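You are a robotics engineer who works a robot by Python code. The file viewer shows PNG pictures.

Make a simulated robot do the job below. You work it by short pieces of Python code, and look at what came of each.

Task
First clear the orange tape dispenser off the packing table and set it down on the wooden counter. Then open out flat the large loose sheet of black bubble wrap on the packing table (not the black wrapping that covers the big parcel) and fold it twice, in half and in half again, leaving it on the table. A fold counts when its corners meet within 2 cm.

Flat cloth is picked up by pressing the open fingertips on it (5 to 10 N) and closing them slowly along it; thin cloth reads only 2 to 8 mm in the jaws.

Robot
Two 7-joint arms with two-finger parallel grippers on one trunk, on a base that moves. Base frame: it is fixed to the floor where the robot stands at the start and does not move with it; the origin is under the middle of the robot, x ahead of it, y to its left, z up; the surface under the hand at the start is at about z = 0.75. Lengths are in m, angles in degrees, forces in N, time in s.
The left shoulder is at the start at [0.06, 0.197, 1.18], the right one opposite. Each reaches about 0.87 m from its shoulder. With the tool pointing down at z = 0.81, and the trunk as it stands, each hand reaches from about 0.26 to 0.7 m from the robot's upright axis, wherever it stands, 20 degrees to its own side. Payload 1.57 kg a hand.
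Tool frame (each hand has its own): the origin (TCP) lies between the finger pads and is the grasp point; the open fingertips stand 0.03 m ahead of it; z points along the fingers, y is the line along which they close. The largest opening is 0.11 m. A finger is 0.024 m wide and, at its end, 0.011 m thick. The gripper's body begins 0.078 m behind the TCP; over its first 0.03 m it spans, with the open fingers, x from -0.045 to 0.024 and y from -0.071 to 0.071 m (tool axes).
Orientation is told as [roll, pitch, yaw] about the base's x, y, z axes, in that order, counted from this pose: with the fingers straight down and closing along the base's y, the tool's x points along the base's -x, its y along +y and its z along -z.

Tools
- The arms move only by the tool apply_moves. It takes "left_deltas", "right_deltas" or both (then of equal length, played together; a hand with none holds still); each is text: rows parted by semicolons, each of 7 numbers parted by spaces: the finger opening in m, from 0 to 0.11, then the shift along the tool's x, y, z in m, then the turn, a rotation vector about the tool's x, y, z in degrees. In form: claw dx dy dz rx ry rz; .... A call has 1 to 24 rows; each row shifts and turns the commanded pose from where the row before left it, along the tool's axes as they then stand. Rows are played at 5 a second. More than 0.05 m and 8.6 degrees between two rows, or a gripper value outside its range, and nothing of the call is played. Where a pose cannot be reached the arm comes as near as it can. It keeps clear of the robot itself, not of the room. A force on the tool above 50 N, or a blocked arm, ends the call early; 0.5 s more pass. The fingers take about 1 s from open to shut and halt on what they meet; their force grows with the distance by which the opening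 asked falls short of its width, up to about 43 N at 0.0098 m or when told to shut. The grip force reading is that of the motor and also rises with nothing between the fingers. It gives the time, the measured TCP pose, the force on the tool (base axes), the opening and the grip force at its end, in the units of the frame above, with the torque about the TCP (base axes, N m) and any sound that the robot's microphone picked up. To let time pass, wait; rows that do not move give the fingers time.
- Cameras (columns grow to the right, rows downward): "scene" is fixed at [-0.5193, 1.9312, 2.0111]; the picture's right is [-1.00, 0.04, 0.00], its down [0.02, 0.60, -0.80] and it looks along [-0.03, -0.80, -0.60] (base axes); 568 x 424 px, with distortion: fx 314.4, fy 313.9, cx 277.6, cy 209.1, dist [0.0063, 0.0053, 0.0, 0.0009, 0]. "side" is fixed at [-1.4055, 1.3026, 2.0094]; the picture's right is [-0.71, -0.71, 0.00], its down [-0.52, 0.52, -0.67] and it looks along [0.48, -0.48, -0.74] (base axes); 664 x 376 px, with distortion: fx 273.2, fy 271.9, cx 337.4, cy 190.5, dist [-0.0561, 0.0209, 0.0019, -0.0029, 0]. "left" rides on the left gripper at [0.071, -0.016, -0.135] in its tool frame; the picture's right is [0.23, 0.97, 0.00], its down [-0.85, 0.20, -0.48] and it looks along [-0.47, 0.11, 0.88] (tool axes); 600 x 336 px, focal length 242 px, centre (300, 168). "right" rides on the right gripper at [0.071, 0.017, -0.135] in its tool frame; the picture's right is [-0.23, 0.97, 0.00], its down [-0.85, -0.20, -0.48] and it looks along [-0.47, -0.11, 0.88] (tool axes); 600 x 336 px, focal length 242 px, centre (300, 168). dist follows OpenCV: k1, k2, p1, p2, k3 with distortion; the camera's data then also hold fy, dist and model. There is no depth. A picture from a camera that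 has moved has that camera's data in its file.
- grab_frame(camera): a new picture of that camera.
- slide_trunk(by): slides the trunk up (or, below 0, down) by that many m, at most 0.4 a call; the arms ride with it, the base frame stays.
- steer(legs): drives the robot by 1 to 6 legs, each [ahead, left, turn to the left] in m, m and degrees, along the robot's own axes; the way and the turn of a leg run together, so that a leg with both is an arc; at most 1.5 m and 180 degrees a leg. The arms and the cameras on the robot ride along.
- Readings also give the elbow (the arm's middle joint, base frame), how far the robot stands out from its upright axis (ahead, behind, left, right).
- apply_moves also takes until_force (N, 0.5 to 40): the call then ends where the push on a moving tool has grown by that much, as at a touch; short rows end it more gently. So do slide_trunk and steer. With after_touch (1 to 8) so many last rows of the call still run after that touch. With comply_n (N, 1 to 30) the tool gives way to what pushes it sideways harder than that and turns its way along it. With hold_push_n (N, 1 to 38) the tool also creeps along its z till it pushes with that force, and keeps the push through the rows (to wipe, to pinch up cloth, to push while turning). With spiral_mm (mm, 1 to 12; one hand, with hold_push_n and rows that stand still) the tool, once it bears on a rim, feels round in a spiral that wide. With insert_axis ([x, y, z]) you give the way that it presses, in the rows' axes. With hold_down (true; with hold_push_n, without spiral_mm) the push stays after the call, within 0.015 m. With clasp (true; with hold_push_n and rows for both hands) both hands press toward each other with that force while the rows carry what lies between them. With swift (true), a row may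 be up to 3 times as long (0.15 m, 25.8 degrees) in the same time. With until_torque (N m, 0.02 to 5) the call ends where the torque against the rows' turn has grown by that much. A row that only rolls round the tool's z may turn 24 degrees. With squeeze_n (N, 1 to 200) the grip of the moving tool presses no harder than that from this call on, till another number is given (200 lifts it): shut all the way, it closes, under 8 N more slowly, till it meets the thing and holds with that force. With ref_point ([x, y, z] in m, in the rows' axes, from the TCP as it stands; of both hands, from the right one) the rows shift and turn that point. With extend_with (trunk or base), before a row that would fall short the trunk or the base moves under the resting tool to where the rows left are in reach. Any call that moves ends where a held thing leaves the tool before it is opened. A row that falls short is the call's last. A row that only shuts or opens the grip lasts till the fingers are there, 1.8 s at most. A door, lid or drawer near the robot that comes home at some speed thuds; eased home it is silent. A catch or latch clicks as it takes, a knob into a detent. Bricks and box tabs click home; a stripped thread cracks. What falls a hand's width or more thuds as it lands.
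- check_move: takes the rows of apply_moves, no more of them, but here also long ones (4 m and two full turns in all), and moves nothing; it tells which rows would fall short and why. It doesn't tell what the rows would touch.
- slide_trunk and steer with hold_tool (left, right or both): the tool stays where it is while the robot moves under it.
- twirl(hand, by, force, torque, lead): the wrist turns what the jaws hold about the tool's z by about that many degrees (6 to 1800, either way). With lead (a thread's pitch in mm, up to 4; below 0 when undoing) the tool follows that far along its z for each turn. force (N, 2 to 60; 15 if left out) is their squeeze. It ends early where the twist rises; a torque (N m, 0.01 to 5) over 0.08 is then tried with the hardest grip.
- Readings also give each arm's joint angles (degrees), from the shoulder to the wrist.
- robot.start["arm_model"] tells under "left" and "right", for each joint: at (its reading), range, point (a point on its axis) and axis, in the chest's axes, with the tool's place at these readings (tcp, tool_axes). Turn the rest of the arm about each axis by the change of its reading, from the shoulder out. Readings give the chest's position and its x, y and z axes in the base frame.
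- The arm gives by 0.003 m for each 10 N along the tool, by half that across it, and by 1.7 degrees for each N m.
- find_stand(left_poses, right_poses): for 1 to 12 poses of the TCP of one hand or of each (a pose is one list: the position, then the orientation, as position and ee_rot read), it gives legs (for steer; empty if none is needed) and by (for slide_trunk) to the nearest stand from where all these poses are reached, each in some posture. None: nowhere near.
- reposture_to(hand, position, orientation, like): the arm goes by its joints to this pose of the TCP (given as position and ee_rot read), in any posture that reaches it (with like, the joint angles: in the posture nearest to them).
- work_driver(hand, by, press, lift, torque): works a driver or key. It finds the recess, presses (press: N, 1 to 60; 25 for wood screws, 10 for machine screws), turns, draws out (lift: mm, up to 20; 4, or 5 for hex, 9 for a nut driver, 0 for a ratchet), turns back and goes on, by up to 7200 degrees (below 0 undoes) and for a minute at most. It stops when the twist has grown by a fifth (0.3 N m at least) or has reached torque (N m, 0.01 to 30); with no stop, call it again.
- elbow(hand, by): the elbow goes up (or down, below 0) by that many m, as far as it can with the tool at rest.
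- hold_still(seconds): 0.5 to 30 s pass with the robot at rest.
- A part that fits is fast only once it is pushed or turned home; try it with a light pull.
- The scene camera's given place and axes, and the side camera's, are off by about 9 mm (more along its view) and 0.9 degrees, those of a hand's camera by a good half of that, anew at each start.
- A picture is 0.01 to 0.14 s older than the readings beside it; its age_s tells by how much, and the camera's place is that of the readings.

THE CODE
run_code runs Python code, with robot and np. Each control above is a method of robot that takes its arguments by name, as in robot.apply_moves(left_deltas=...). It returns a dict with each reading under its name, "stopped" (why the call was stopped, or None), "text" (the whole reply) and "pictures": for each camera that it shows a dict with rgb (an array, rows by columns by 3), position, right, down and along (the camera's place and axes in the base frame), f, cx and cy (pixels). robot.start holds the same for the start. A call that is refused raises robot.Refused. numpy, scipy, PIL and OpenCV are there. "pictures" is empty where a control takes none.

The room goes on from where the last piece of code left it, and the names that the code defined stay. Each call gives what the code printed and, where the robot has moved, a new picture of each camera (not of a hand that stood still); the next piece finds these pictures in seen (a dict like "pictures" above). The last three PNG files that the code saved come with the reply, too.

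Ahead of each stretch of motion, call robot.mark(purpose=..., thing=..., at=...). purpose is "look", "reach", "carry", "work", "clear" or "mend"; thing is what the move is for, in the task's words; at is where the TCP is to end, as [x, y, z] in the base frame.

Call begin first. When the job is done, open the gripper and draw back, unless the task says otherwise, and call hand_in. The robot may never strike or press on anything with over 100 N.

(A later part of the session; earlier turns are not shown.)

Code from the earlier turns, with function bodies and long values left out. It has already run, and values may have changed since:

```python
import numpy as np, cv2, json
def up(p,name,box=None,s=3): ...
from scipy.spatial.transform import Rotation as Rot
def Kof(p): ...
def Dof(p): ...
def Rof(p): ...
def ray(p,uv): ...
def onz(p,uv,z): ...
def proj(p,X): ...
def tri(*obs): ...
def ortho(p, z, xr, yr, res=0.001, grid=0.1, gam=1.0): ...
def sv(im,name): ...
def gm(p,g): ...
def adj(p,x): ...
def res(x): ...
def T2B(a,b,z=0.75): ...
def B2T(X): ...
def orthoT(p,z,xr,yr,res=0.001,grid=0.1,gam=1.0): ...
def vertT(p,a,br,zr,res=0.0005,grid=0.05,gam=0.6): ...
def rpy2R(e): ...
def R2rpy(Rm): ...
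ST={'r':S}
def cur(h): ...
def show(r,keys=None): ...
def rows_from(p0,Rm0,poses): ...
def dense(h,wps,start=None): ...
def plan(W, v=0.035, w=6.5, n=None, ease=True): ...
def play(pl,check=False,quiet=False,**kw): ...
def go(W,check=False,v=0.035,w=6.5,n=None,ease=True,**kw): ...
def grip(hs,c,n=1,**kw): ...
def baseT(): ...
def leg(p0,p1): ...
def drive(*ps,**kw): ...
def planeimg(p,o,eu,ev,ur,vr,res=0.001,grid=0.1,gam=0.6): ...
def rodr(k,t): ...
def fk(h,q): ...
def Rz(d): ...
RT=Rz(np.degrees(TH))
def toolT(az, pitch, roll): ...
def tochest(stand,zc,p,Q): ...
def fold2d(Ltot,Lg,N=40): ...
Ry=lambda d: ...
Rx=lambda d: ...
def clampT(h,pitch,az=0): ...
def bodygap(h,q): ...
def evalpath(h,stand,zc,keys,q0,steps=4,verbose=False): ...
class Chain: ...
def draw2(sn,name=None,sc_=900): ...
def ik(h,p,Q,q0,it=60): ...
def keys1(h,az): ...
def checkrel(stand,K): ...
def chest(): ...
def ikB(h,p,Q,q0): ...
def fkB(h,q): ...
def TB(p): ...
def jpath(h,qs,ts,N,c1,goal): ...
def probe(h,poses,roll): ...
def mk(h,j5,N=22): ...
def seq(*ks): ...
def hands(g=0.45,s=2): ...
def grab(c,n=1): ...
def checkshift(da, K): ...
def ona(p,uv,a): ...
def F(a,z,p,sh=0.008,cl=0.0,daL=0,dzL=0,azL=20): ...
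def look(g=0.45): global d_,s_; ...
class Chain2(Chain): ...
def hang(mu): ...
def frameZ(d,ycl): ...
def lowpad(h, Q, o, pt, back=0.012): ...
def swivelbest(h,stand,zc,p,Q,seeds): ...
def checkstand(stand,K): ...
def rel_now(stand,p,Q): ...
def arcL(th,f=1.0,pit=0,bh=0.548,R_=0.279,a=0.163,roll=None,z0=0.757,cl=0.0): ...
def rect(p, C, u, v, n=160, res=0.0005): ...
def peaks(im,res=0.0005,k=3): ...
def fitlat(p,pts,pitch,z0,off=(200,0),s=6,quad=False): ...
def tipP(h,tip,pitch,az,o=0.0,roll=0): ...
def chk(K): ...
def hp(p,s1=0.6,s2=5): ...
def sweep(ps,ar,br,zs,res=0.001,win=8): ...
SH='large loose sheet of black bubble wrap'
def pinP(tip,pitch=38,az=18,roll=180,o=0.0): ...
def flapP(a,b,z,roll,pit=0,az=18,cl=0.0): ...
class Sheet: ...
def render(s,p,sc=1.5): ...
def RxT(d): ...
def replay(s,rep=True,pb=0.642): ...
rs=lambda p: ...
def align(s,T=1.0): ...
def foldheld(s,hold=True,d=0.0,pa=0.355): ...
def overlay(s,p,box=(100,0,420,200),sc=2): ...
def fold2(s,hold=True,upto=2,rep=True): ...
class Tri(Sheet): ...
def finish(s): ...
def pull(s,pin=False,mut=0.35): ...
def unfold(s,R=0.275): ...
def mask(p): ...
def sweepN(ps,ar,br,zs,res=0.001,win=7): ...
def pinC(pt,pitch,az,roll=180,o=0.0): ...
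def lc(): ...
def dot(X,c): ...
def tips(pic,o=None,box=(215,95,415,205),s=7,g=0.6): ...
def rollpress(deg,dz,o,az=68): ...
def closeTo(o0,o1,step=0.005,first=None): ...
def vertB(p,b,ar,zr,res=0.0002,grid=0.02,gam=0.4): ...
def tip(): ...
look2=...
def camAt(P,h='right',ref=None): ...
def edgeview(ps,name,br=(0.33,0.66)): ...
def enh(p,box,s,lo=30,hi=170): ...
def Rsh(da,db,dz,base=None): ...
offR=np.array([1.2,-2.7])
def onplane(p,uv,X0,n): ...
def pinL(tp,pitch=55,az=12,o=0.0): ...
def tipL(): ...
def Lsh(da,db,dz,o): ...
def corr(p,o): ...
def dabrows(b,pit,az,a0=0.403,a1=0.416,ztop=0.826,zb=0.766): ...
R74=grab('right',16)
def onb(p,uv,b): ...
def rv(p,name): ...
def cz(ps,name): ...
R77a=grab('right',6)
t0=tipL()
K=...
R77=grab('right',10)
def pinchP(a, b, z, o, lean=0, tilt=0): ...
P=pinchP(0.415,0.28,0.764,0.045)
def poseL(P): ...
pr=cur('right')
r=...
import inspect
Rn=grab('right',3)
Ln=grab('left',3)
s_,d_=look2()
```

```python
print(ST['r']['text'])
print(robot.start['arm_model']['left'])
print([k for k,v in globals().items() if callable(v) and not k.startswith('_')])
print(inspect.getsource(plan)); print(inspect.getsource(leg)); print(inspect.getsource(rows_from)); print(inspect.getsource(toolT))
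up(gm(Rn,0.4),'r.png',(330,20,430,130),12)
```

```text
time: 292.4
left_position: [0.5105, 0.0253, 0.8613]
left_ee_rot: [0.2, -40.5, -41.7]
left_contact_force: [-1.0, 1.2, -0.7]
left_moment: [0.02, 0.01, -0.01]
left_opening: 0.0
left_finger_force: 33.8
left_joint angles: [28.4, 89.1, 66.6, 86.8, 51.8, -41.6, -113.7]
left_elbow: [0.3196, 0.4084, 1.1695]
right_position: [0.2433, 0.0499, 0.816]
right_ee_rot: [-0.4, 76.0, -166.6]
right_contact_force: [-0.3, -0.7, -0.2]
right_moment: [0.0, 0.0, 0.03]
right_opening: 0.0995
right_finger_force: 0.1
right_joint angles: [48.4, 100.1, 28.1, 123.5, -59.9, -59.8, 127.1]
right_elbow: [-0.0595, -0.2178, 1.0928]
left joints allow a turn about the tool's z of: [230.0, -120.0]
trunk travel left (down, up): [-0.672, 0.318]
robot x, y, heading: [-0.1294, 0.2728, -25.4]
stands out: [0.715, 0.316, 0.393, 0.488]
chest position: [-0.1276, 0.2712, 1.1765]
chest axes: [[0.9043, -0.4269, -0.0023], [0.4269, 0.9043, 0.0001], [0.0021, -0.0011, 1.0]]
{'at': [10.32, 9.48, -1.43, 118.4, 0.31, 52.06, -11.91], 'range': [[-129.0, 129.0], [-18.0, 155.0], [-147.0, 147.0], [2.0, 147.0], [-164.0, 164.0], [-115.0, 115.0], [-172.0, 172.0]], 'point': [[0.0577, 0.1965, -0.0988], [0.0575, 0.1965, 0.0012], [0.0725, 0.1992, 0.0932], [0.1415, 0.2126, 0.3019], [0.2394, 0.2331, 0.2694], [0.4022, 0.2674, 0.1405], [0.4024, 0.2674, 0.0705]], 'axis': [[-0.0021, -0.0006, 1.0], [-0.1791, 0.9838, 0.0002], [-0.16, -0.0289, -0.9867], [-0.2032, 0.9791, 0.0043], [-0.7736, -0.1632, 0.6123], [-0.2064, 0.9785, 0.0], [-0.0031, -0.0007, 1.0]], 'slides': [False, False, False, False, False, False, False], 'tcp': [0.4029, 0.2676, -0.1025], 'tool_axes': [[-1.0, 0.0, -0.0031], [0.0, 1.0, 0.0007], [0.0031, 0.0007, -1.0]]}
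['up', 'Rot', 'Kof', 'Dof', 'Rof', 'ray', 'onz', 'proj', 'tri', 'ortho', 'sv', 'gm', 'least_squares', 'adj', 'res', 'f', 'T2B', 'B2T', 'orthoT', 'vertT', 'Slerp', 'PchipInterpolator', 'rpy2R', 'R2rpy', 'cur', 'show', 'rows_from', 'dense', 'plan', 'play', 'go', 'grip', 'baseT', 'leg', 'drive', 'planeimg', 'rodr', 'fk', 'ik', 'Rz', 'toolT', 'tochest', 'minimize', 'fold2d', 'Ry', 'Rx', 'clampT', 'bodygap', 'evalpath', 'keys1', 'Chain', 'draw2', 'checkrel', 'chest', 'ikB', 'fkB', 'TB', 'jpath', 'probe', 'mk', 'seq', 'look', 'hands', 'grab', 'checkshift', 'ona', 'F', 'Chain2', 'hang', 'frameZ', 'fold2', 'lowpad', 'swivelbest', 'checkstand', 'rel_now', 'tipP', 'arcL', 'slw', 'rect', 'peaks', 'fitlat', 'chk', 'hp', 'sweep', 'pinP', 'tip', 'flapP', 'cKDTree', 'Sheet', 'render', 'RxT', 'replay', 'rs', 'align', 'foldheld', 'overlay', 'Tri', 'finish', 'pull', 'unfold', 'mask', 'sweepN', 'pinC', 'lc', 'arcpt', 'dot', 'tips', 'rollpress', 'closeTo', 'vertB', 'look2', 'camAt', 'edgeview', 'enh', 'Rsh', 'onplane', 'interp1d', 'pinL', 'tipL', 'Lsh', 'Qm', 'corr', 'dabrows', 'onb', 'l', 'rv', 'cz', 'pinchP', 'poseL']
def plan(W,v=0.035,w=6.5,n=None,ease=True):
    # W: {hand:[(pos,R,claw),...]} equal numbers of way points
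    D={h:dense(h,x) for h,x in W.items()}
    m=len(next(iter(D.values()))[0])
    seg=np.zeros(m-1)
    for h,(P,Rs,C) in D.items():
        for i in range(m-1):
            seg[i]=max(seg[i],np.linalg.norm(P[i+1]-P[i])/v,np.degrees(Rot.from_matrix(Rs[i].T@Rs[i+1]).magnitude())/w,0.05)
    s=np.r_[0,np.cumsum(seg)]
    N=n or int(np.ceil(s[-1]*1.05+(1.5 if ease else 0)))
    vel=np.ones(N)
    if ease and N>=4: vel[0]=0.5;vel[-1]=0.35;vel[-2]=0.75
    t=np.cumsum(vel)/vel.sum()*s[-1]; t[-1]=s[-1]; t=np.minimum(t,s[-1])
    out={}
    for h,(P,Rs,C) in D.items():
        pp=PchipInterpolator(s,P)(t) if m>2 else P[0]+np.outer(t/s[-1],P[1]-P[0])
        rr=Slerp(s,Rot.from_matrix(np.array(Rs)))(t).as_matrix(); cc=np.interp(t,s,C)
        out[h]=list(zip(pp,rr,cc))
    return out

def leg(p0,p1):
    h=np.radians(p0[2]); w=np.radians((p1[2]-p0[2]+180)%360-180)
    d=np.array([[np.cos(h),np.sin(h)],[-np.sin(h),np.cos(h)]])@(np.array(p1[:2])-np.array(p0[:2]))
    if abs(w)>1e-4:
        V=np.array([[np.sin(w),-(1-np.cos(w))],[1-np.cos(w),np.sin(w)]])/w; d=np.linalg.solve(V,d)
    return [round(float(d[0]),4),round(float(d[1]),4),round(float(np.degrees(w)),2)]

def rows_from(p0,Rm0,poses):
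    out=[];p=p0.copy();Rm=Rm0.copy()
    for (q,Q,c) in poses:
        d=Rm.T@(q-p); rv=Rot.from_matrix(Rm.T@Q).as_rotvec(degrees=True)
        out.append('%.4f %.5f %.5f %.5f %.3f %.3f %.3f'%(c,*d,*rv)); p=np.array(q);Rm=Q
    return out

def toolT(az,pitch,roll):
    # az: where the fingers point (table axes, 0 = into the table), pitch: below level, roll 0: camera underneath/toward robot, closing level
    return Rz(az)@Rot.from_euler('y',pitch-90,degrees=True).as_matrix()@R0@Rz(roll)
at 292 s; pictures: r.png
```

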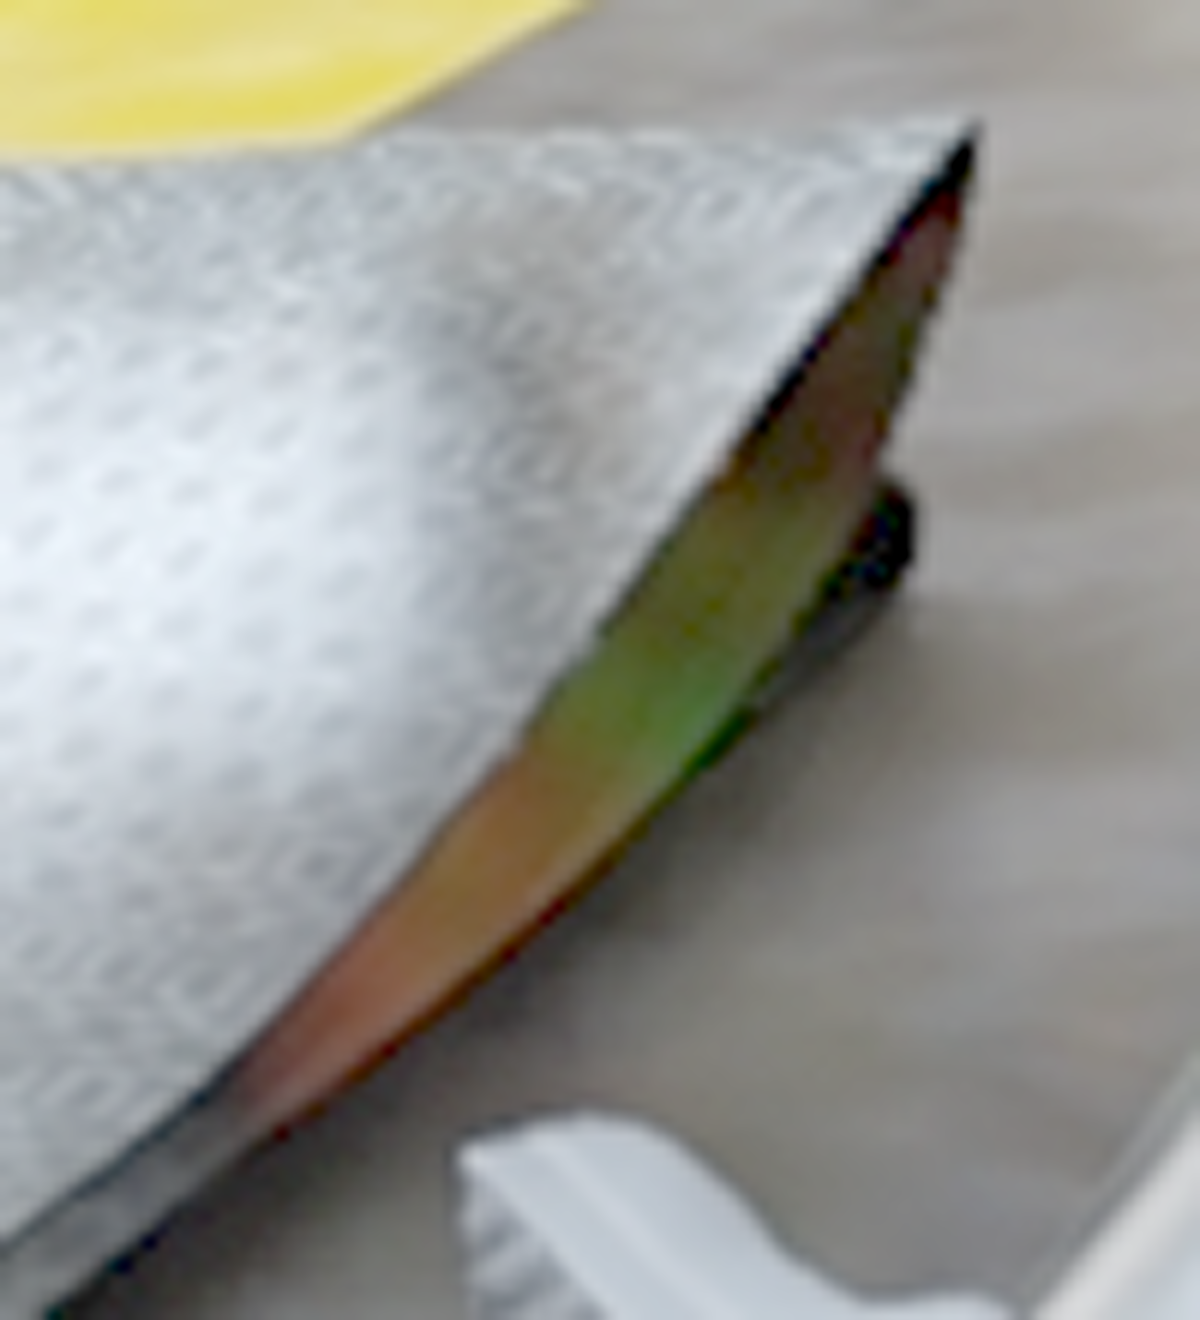

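```python
up(gm(s_,0.6),'s.png',None,2); up(gm(d_,0.6),'d.png',None,2)
def standIK(h,stand,zc,P,q0):
    p,Q,_=P
    o=T2B(stand[0],stand[1],0); o[2]=zc; C=RT@Rz(stand[2])
    q,e=ik(h,C.T@(p-o),C.T@Q,q0,100); return q,e
qL=ST['r']['left_joint angles']; qR=ST['r']['right_joint angles']
PR=(*cur('right'),0.1)
for stand,zc in [((-0.266,0.143,11),1.18),((-0.266,0.143,-10),1.18),((-0.22,0.143,-5),1.18),((-0.18,0.143,0),1.18),((-0.16,0.143,-5),1.18),((-0.2,0.143,-5),1.1),((-0.266,0.143,11),1.05),((-0.266,0.143,-10),1.08),((-0.15,0.143,11),1.18)]:
    qr,er=standIK('right',stand,zc,PR,qR)
    s=''
    for lean in (0,15,30):
        q,e=standIK('left',stand,zc,pinchP(0.41,0.28,0.763,0.05,lean),[20,70,20,60,0,60,-90])
        q2,e2=standIK('left',stand,zc,pinchP(0.41,0.46,0.763,0.05,lean),q)
        s+=' | %d: %s %.3f %.3f'%(lean,np.round(q).astype(int),e,e2)
    print(stand,zc,'R',np.round(qr).astype(int),'%.3f'%er,s)
```

```text
(-0.266, 0.143, 11) 1.18 R [ 49 101  28 122 -61 -59 128] 0.000  | 0: [-14  94  19  19 -20  65 -81] 0.043 0.048 | 15: [ -8  96  20  15  -6  66 -93] 0.042 0.062 | 30: [  -2   99   21   15    9   68 -104] 0.051 0.083
(-0.266, 0.143, -10) 1.18 R [ 19  97  33 112 -56 -55 138] 0.000  | 0: [ 12  84  18  42 -22  56 -78] 0.000 0.000 | 15: [ 19  86  20  41  -6  56 -94] 0.000 0.012 | 30: [  24   94   21   27    9   66 -108] 0.000 0.037
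(-0.22, 0.143, -5) 1.18 R [ 30 102  31 121 -58 -58 127] 0.000  | 0: [  8  77  18  58 -24  48 -73] 0.000 0.000 | 15: [ 16  78  20  58  -6  47 -93] 0.000 0.000 | 30: [  23   84   21   51   10   53 -111] 0.000 0.014
(-0.18, 0.143, 0) 1.18 R [ 44 109  27 127 -62 -58 116] 0.000  | 0: [  4  73  18  67 -25  43 -69] 0.000 0.000 | 15: [ 13  74  20  68  -6  41 -92] 0.000 0.000 | 30: [  20   80   22   62   11   47 -112] 0.000 0.000
(-0.16, 0.143, -5) 1.18 R [ 41 110  27 127 -61 -57 114] 0.000  | 0: [ 10  68  17  80 -27  36 -66] 0.000 0.000 | 15: [ 20  69  20  80  -6  34 -92] 0.000 0.000 | 30: [  28   75   22   75   12   40 -116] 0.000 0.000
(-0.2, 0.143, -5) 1.1 R [ 28  89  33 137 -48 -65 123] 0.000  | 0: [ 10  62  18  72 -22  49 -72] 0.000 0.000 | 15: [ 19  64  20  73  -4  46 -92] 0.000 0.000 | 30: [  26   68   21   69   12   51 -110] 0.000 0.000
(-0.266, 0.143, 11) 1.05 R [ 42  74  33 144 -46 -67 133] 0.000  | 0: [-13  81  19  21 -19  76 -81] 0.029 0.034 | 15: [ -8  84  20  17  -5  77 -90] 0.028 0.048 | 30: [ -2  87  21  15   9  79 -99] 0.032 0.066
(-0.266, 0.143, -10) 1.08 R [ 17  77  35 128 -45 -58 141] 0.000  | 0: [ 13  70  18  52 -20  61 -77] 0.000 0.000 | 15: [ 21  71  20  52  -4  59 -92] 0.000 0.000 | 30: [  27   76   21   47   10   64 -105] 0.000 0.022
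(-0.15, 0.143, 11) 1.18 R [ 66 114  17 132 -70 -58 108] 0.000  | 0: [ -8  75  18  64 -25  45 -70] 0.000 0.000 | 15: [  0  76  20  64  -7  43 -91] 0.000 0.000 | 30: [   7   81   22   59   10   49 -111] 0.000 0.000
at 292 s; pictures: s.png, d.png
```

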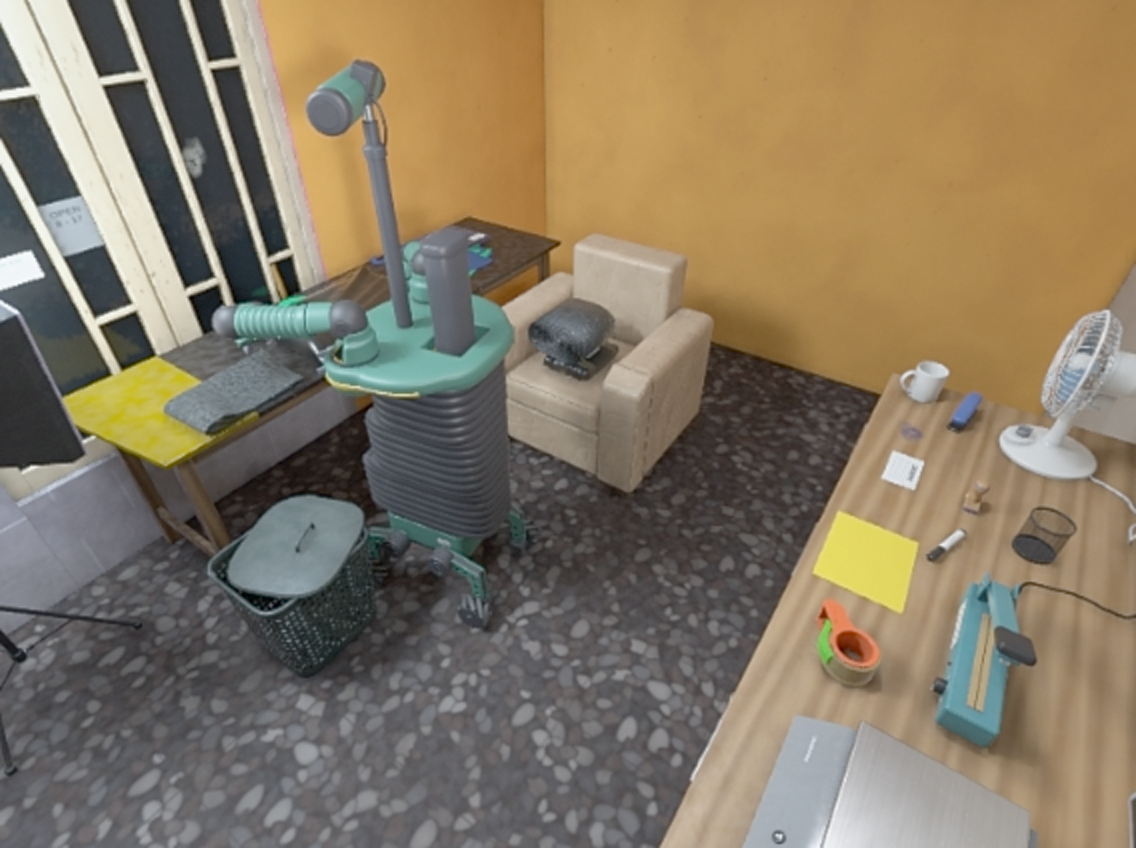

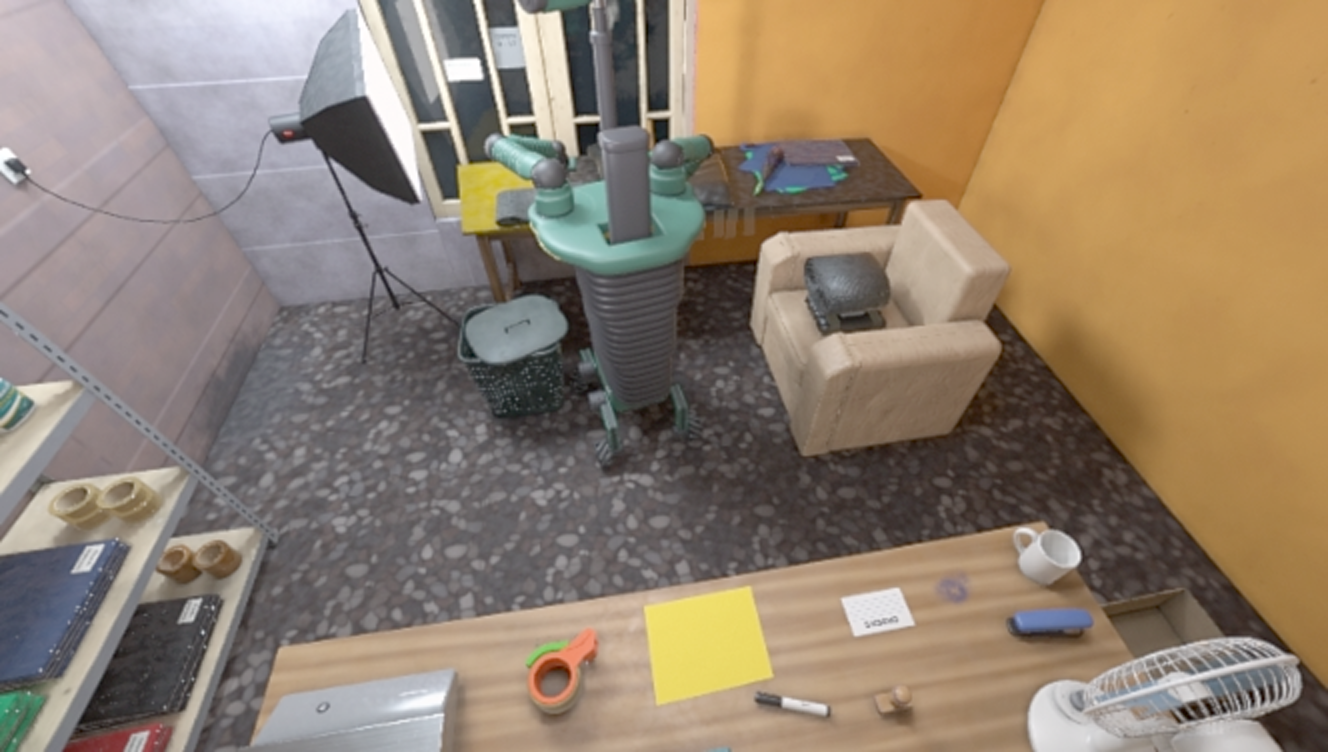

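```python
stand=(-0.19,0.138,-3)
for h in('left','right'):
    print(h,[np.round(standIK(h,np.array(baseT())*(1-t)+np.array(stand)*t,1.18,(*cur(h),0),ST['r'][h+'_joint angles'])[0]).astype(int) for t in (0.5,1)])
robot.mark(purpose='reach',thing=SH,at=[float(x) for x in pinchP(0.41,0.285,0.815,0.045)[0]])
r=drive(stand,hold_tool='both')
# path of the left hand to the upright pinch pose, tested only
K=[pinchP(0.392,0.29,0.825,0.045,10)]
go({'left':K},check=True)
pl=plan({'left':K},0.035,6.5)
q=ST['r']['left_joint angles']
for p,Q,c in pl['left']:
    q,e=ikB('left',p,Q,q); print(np.round(q).astype(int),'%.4f'%e, np.round(B2T(p),3))
```

```text
left [array([  44,   89,   66,  102,   42,  -47, -105]), array([  60,   90,   66,  117,   35,  -53, -101])]
right [array([ 42, 103,  29, 124, -59, -60, 124]), array([ 37, 107,  29, 125, -59, -59, 119])]
legs [[0.0757, -0.0101, -14.0]]
t 295.0 stopped: None base [-0.072, 0.2256, -39.1] chest z 1.1741
  left T [0.3972 0.3255 0.8611] rpy [0.0, -40.5, -41.2] F [0.1, 0.8, 0.4] open 0.0 gf 33.6 q [58.9, 86.0, 64.0, 118.1, 35.5, -50.9, -96.7]
  right T [0.1674 0.1869 0.818 ] rpy [-0.8, 75.5, -167.0] F [-0.5, 0.4, -0.4] open 0.0995 gf 0.1 q [37.6, 106.6, 30.1, 126.7, -57.1, -58.7, 116.3]
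baseT [-0.192  0.139 -2.7  ]
16 left hand would fall short: row 9, 10, 11, 12, 13, 14, 15 (row 9: joint 7 at its end (1 is at the shoulder); short by 0.002 m and 7.0 degrees; another posture of the arm reaches the last pose; with extend_with the robot looks for a place from which the rows are in reach)
[  58   85   64  117   38  -49 -101] 0.0000 [0.397 0.324 0.861]
[  58   83   63  115   43  -44 -109] 0.0000 [0.397 0.322 0.86 ]
[  58   82   63  114   49  -41 -118] 0.0000 [0.396 0.32  0.86 ]
[  57   80   62  112   56  -37 -128] 0.0001 [0.396 0.318 0.86 ]
[  56   78   62  110   64  -35 -139] 0.0001 [0.396 0.316 0.859]
[  55   77   61  108   73  -33 -151] 0.0001 [0.395 0.314 0.859]
[  54   77   61  105   82  -33 -164] 0.0001 [0.395 0.312 0.858]
[  48   70   53  105   90  -26 -170] 0.0091 [0.395 0.31  0.858]
[  43   66   48  106   90  -22 -170] 0.0263 [0.394 0.308 0.857]
[  38   61   41  107   90  -17 -170] 0.0426 [0.394 0.306 0.857]
[  31   57   32  108   90  -10 -170] 0.0578 [0.393 0.304 0.856]
[  21   54   19  109   90   -1 -170] 0.0712 [0.393 0.302 0.856]
[   4   56   -3   87   28   34 -103] 0.0000 [0.393 0.3   0.855]
[   3   57   -3   84   23   38 -104] 0.0000 [0.392 0.297 0.855]
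[   2   58   -3   82   20   41 -104] 0.0000 [0.392 0.296 0.855]
[   1   59   -3   81   19   42 -105] 0.0002 [0.392 0.295 0.855]
at 295 s; pictures: scene, side
```

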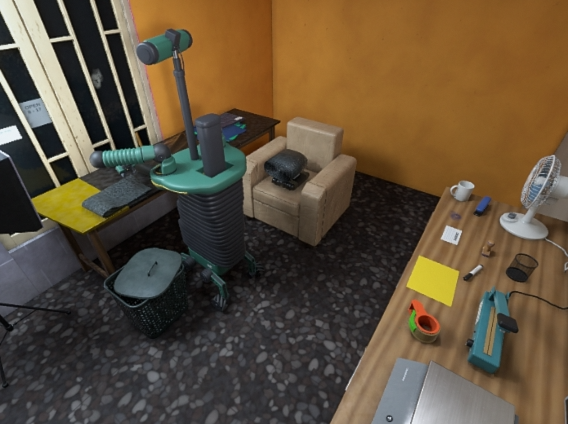

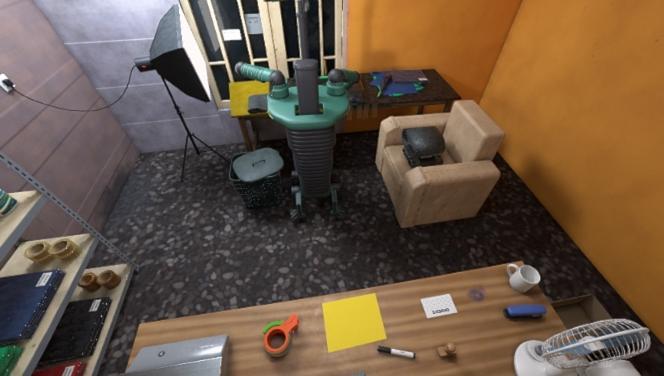

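```python
def pinchM(a,b,z,o,lean=0,tilt=0):
    p,Q,o=pinchP(a,b,z,o,lean,tilt); return (p,Q@Rz(180),o)
for lean in (0,10):
    K=[pinchM(0.392,0.285,0.825,0.045,lean)]
    go({'left':K},check=True)
    pl=plan({'left':K},0.035,6.5)
    q=ST['r']['left_joint angles']
    for i,(p,Q,c) in enumerate(pl['left']):
        q,e=ikB('left',p,Q,q)
        if i%3==0 or i==len(pl['left'])-1: print(np.round(q).astype(int),'%.4f'%e, np.round(B2T(p),3),'cam',np.round(B2T(p+Q@np.array([0.071,-0.016,-0.135])),3))
    for P in [pinchM(0.41,0.28,0.763,0.045,lean),pinchM(0.41,0.37,0.763,0.045,lean),pinchM(0.41,0.46,0.763,0.045,lean),pinchM(0.41,0.55,0.763,0.045,lean)]:
        q,e=ikB('left',P[0],P[1],q); print(' ->',np.round(q).astype(int),'%.4f'%e)
    print(chk({'left':K+[pinchM(0.41,0.28,0.763,0.045,lean),pinchM(0.41,0.37,0.763,0.045,lean),pinchM(0.41,0.46,0.763,0.045,lean)]}))
Rn=grab('right',3); Ln=grab('left',3)
up(gm(Rn,0.45),'r.png',None,2); up(gm(Ln,0.45),'l.png',None,2)
```

```text
18 every row is in reach
[ 57  86  64 117  38 -52 -94] 0.0000 [0.397 0.324 0.861] cam [0.256 0.314 0.92 ]
[ 51  84  66 113  49 -59 -81] 0.0000 [0.396 0.317 0.86 ] cam [0.27  0.275 0.936]
[ 45  82  67 107  62 -63 -70] 0.0000 [0.395 0.31  0.859] cam [0.293 0.243 0.952]
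[ 41  81  67 100  74 -65 -62] 0.0000 [0.394 0.302 0.858] cam [0.324 0.221 0.967]
[ 38  82  68  91  86 -68 -55] 0.0000 [0.393 0.295 0.857] cam [0.36 0.21 0.98]
[ 35  83  69  83  97 -70 -48] 0.0000 [0.392 0.288 0.855] cam [0.395 0.211 0.988]
[ 35  84  69  80 100 -70 -45] 0.0000 [0.392 0.285 0.855] cam [0.408 0.214 0.99 ]
 -> [ 30  93  68  69  95 -69 -49] 0.0000
 -> [ 40  93  68  69  95 -68 -58] 0.0000
 -> [ 47  93  68  64  97 -69 -71] 0.0000
 -> [ 49  95  68  51 100 -70 -87] 0.0001
every row is in reach
19 every row is in reach
[ 57  86  64 117  38 -52 -95] 0.0000 [0.397 0.325 0.861] cam [0.256 0.315 0.921]
[ 52  83  66 113  51 -56 -84] 0.0000 [0.396 0.319 0.86 ] cam [0.27  0.282 0.939]
[ 48  81  67 107  65 -58 -75] 0.0000 [0.395 0.312 0.859] cam [0.292 0.256 0.957]
[ 44  81  67 100  78 -59 -69] 0.0000 [0.394 0.306 0.858] cam [0.321 0.239 0.974]
[ 42  81  68  92  91 -61 -63] 0.0000 [0.394 0.3   0.856] cam [0.354 0.232 0.988]
[ 41  83  68  85 101 -63 -58] 0.0000 [0.393 0.294 0.855] cam [0.386 0.236 0.997]
[ 40  84  69  80 108 -64 -53] 0.0000 [0.392 0.29  0.855] cam [0.408 0.244 1.   ]
 -> [ 35  93  68  70 104 -63 -57] 0.0000
 -> [ 44  94  68  67 105 -64 -69] 0.0000
 -> [ 49  95  68  58 109 -68 -83] 0.0000
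 -> [  47   97   69   37  113  -73 -101] 0.0000
every row is in reach
at 295 s; pictures: scene, side, r.png, l.png
```

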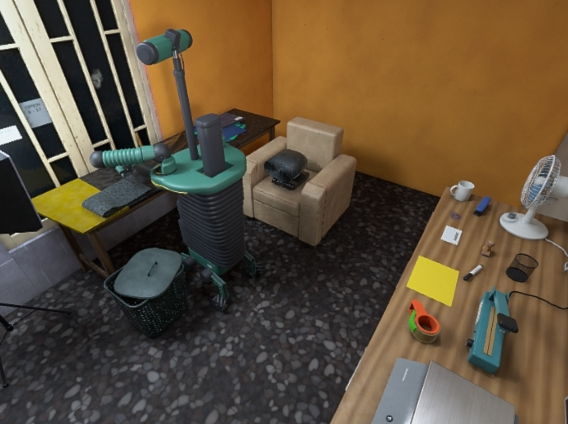

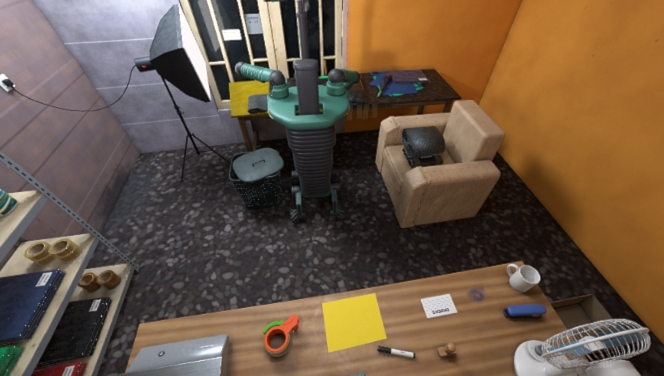

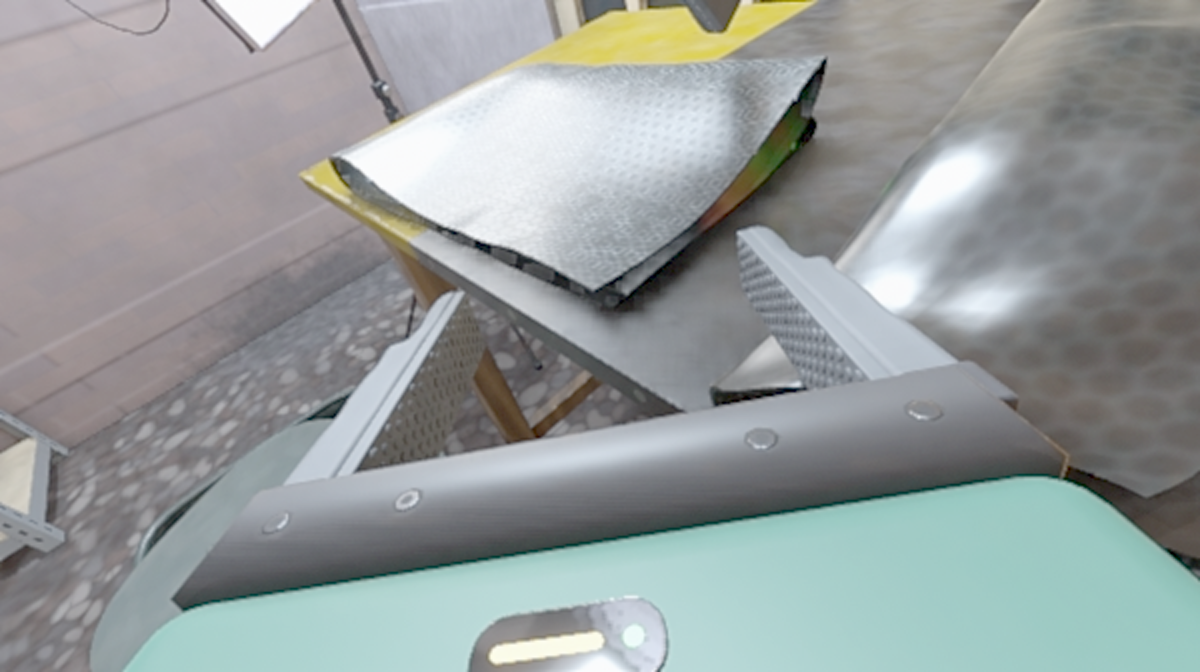

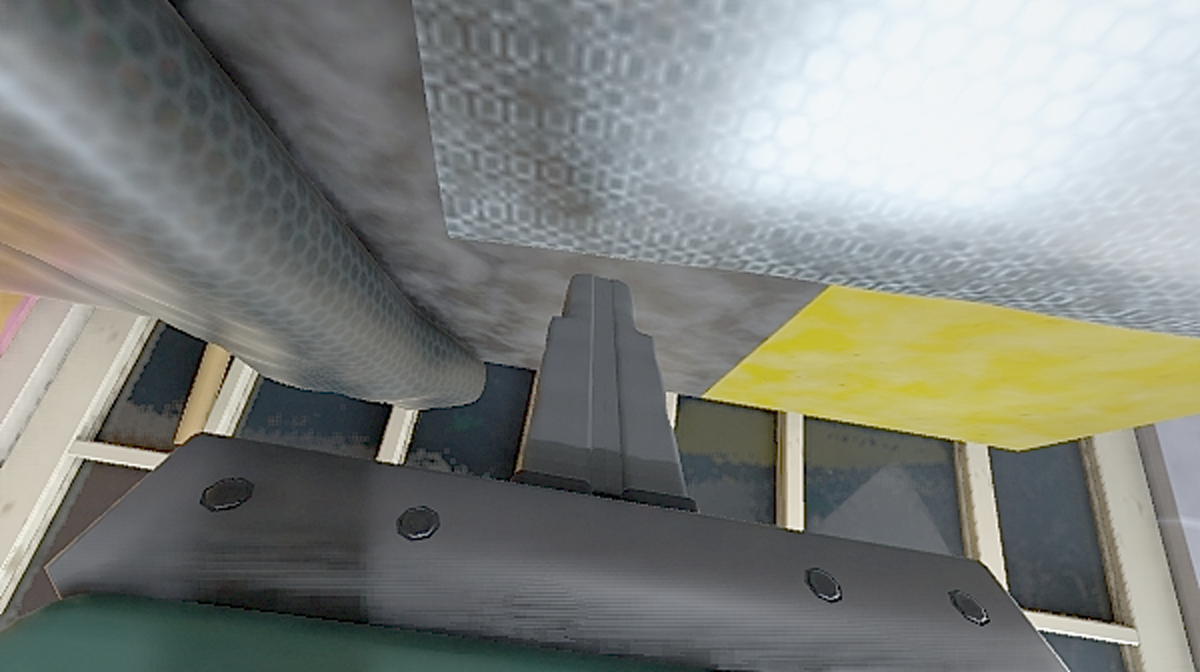

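```python
R78=Rn
robot.mark(purpose='reach',thing=SH,at=[float(x) for x in pinchM(0.392,0.28,0.822,0.05)[0]])
r=go({'left':[pinchM(0.392,0.28,0.822,0.05)]},w=7.5)
R79=grab('right',3); L79=grab('left',4)
up(gm(R79,0.45),'r.png',None,2); up(gm(L79,0.45),'l.png',None,3)
```

```text
t 299.2 stopped: None base [-0.0721, 0.2257, -39.1] chest z 1.1779
  left T [0.3894 0.2789 0.8516] rpy [0.1, -0.1, 53.4] F [-0.1, 0.2, 0.4] open 0.0496 gf 0.0 q [37.8, 99.6, 87.3, 80.9, 80.8, -85.8, -43.8]
  right T [0.1676 0.1864 0.8177] rpy [-0.9, 75.5, -167.0] F [0.1, -0.2, 0.5] open 0.0995 gf 0.0 q [37.6, 106.9, 29.9, 126.2, -57.5, -58.7, 116.5]
   left joints allow a turn about the tool's z of: [120.0, -220.0]
at 299 s; pictures: scene, left, side, r.png, l.png
```

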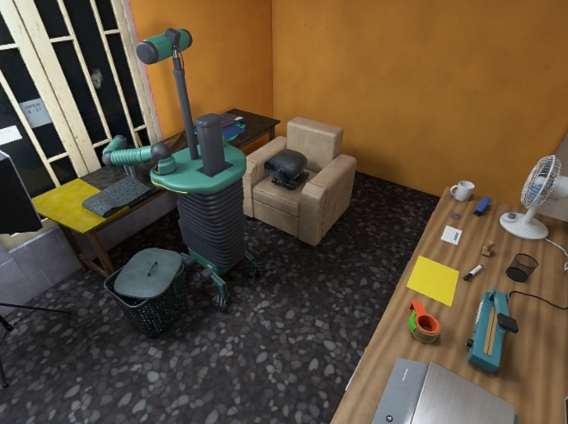

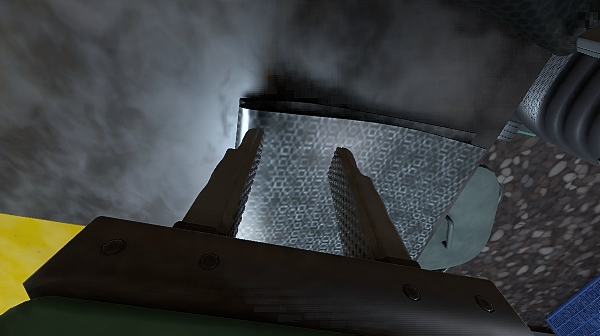

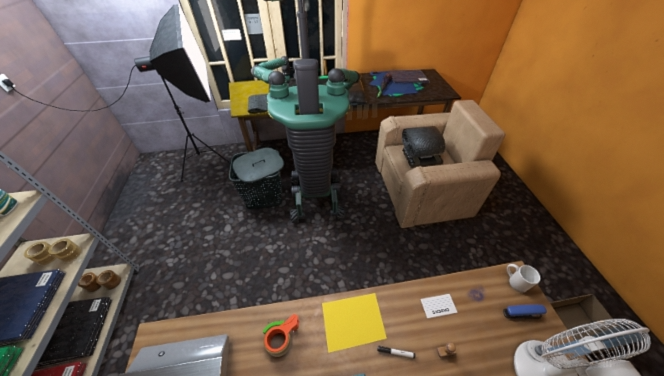

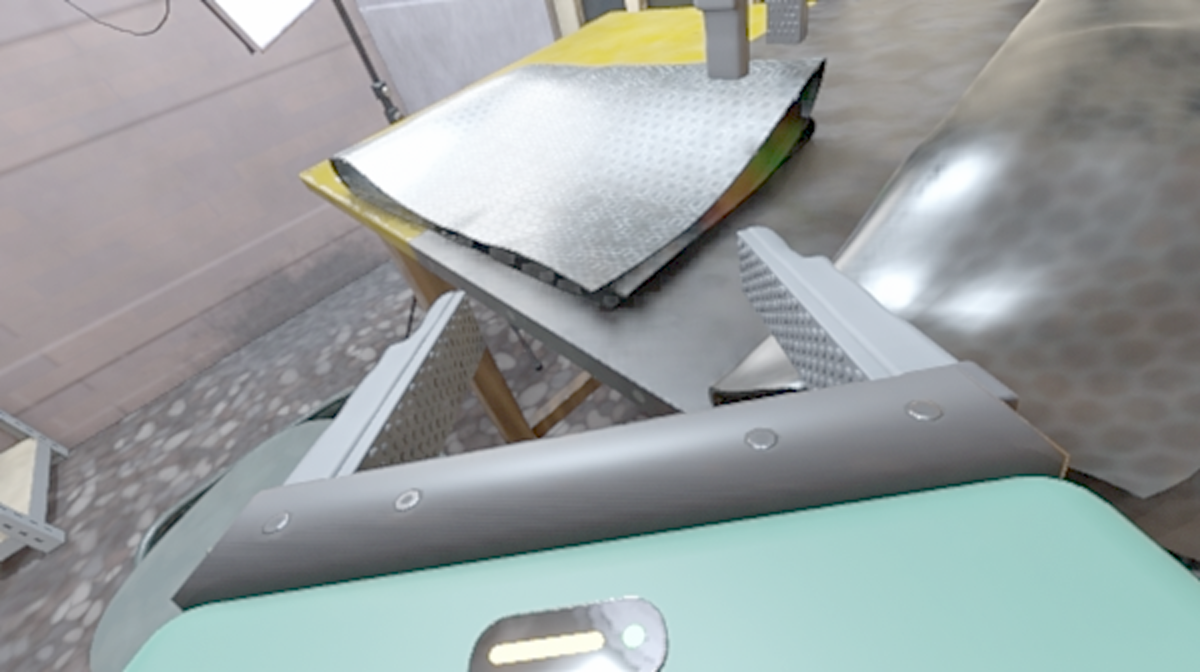

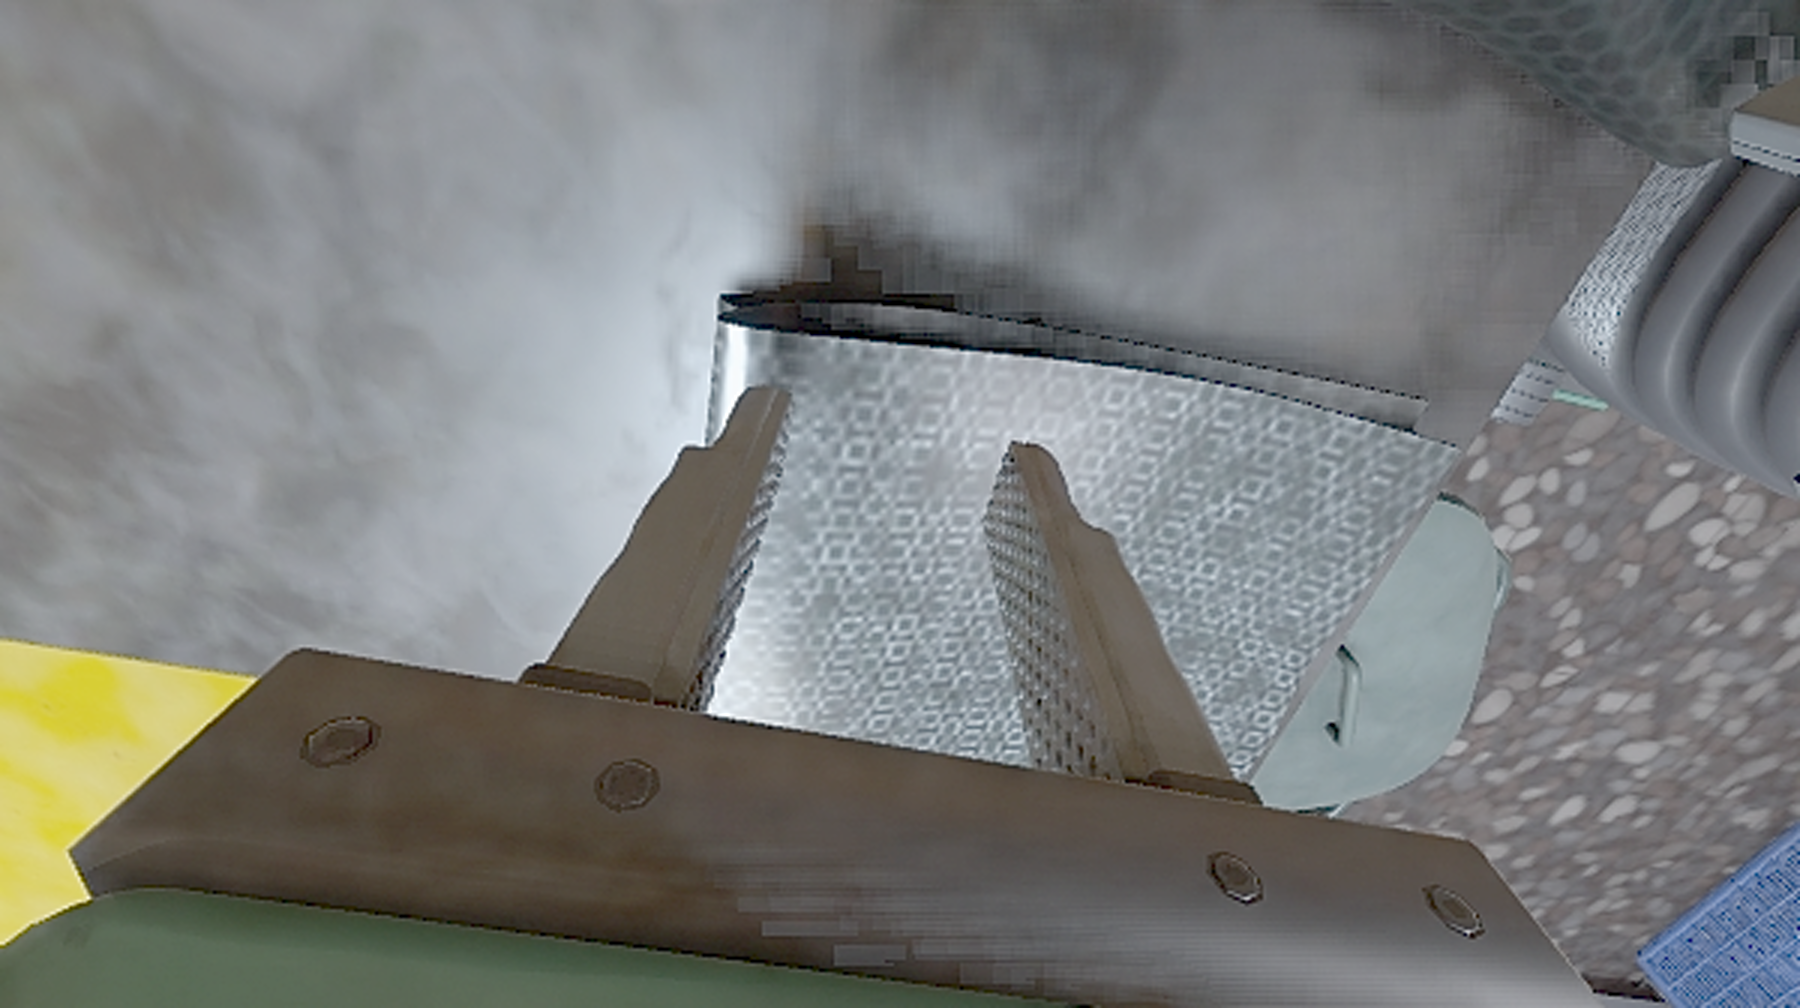

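```python
up(gm(L79,0.4),'l1.png',(440,115,510,165),18)
up(gm(L79,0.4),'l2.png',(225,80,345,130),12)
a=cv2.resize(gm(R79,0.33)[125:170,275:335],None,fx=14,fy=14,interpolation=cv2.INTER_CUBIC)
b=cv2.resize(gm(R79,0.33)[20:83,375:425],None,fx=10,fy=10,interpolation=cv2.INTER_CUBIC)
sv(np.hstack([a,b]),'r1.png')
# fingertip corners as a check of the left camera's offset
p,Q=cur('left')
for sy in (-1,1):
    X=p+Q@np.array([0.012,sy*0.0248,0.03]); print(sy,proj(L79,X),proj(R79,X),proj(R79,p+Q@np.array([-0.012,sy*0.0248,0.03])))
```

```text
-1 [[272.06737051 124.84787369]] [[398.58726516  21.67041002]] [[381.41698132  21.53181652]]
1 [[338.89639822 139.71076397]] [[374.55274519  36.91322811]] [[357.51755377  35.9720609 ]]
at 299 s; pictures: l1.png, l2.png, r1.png
```

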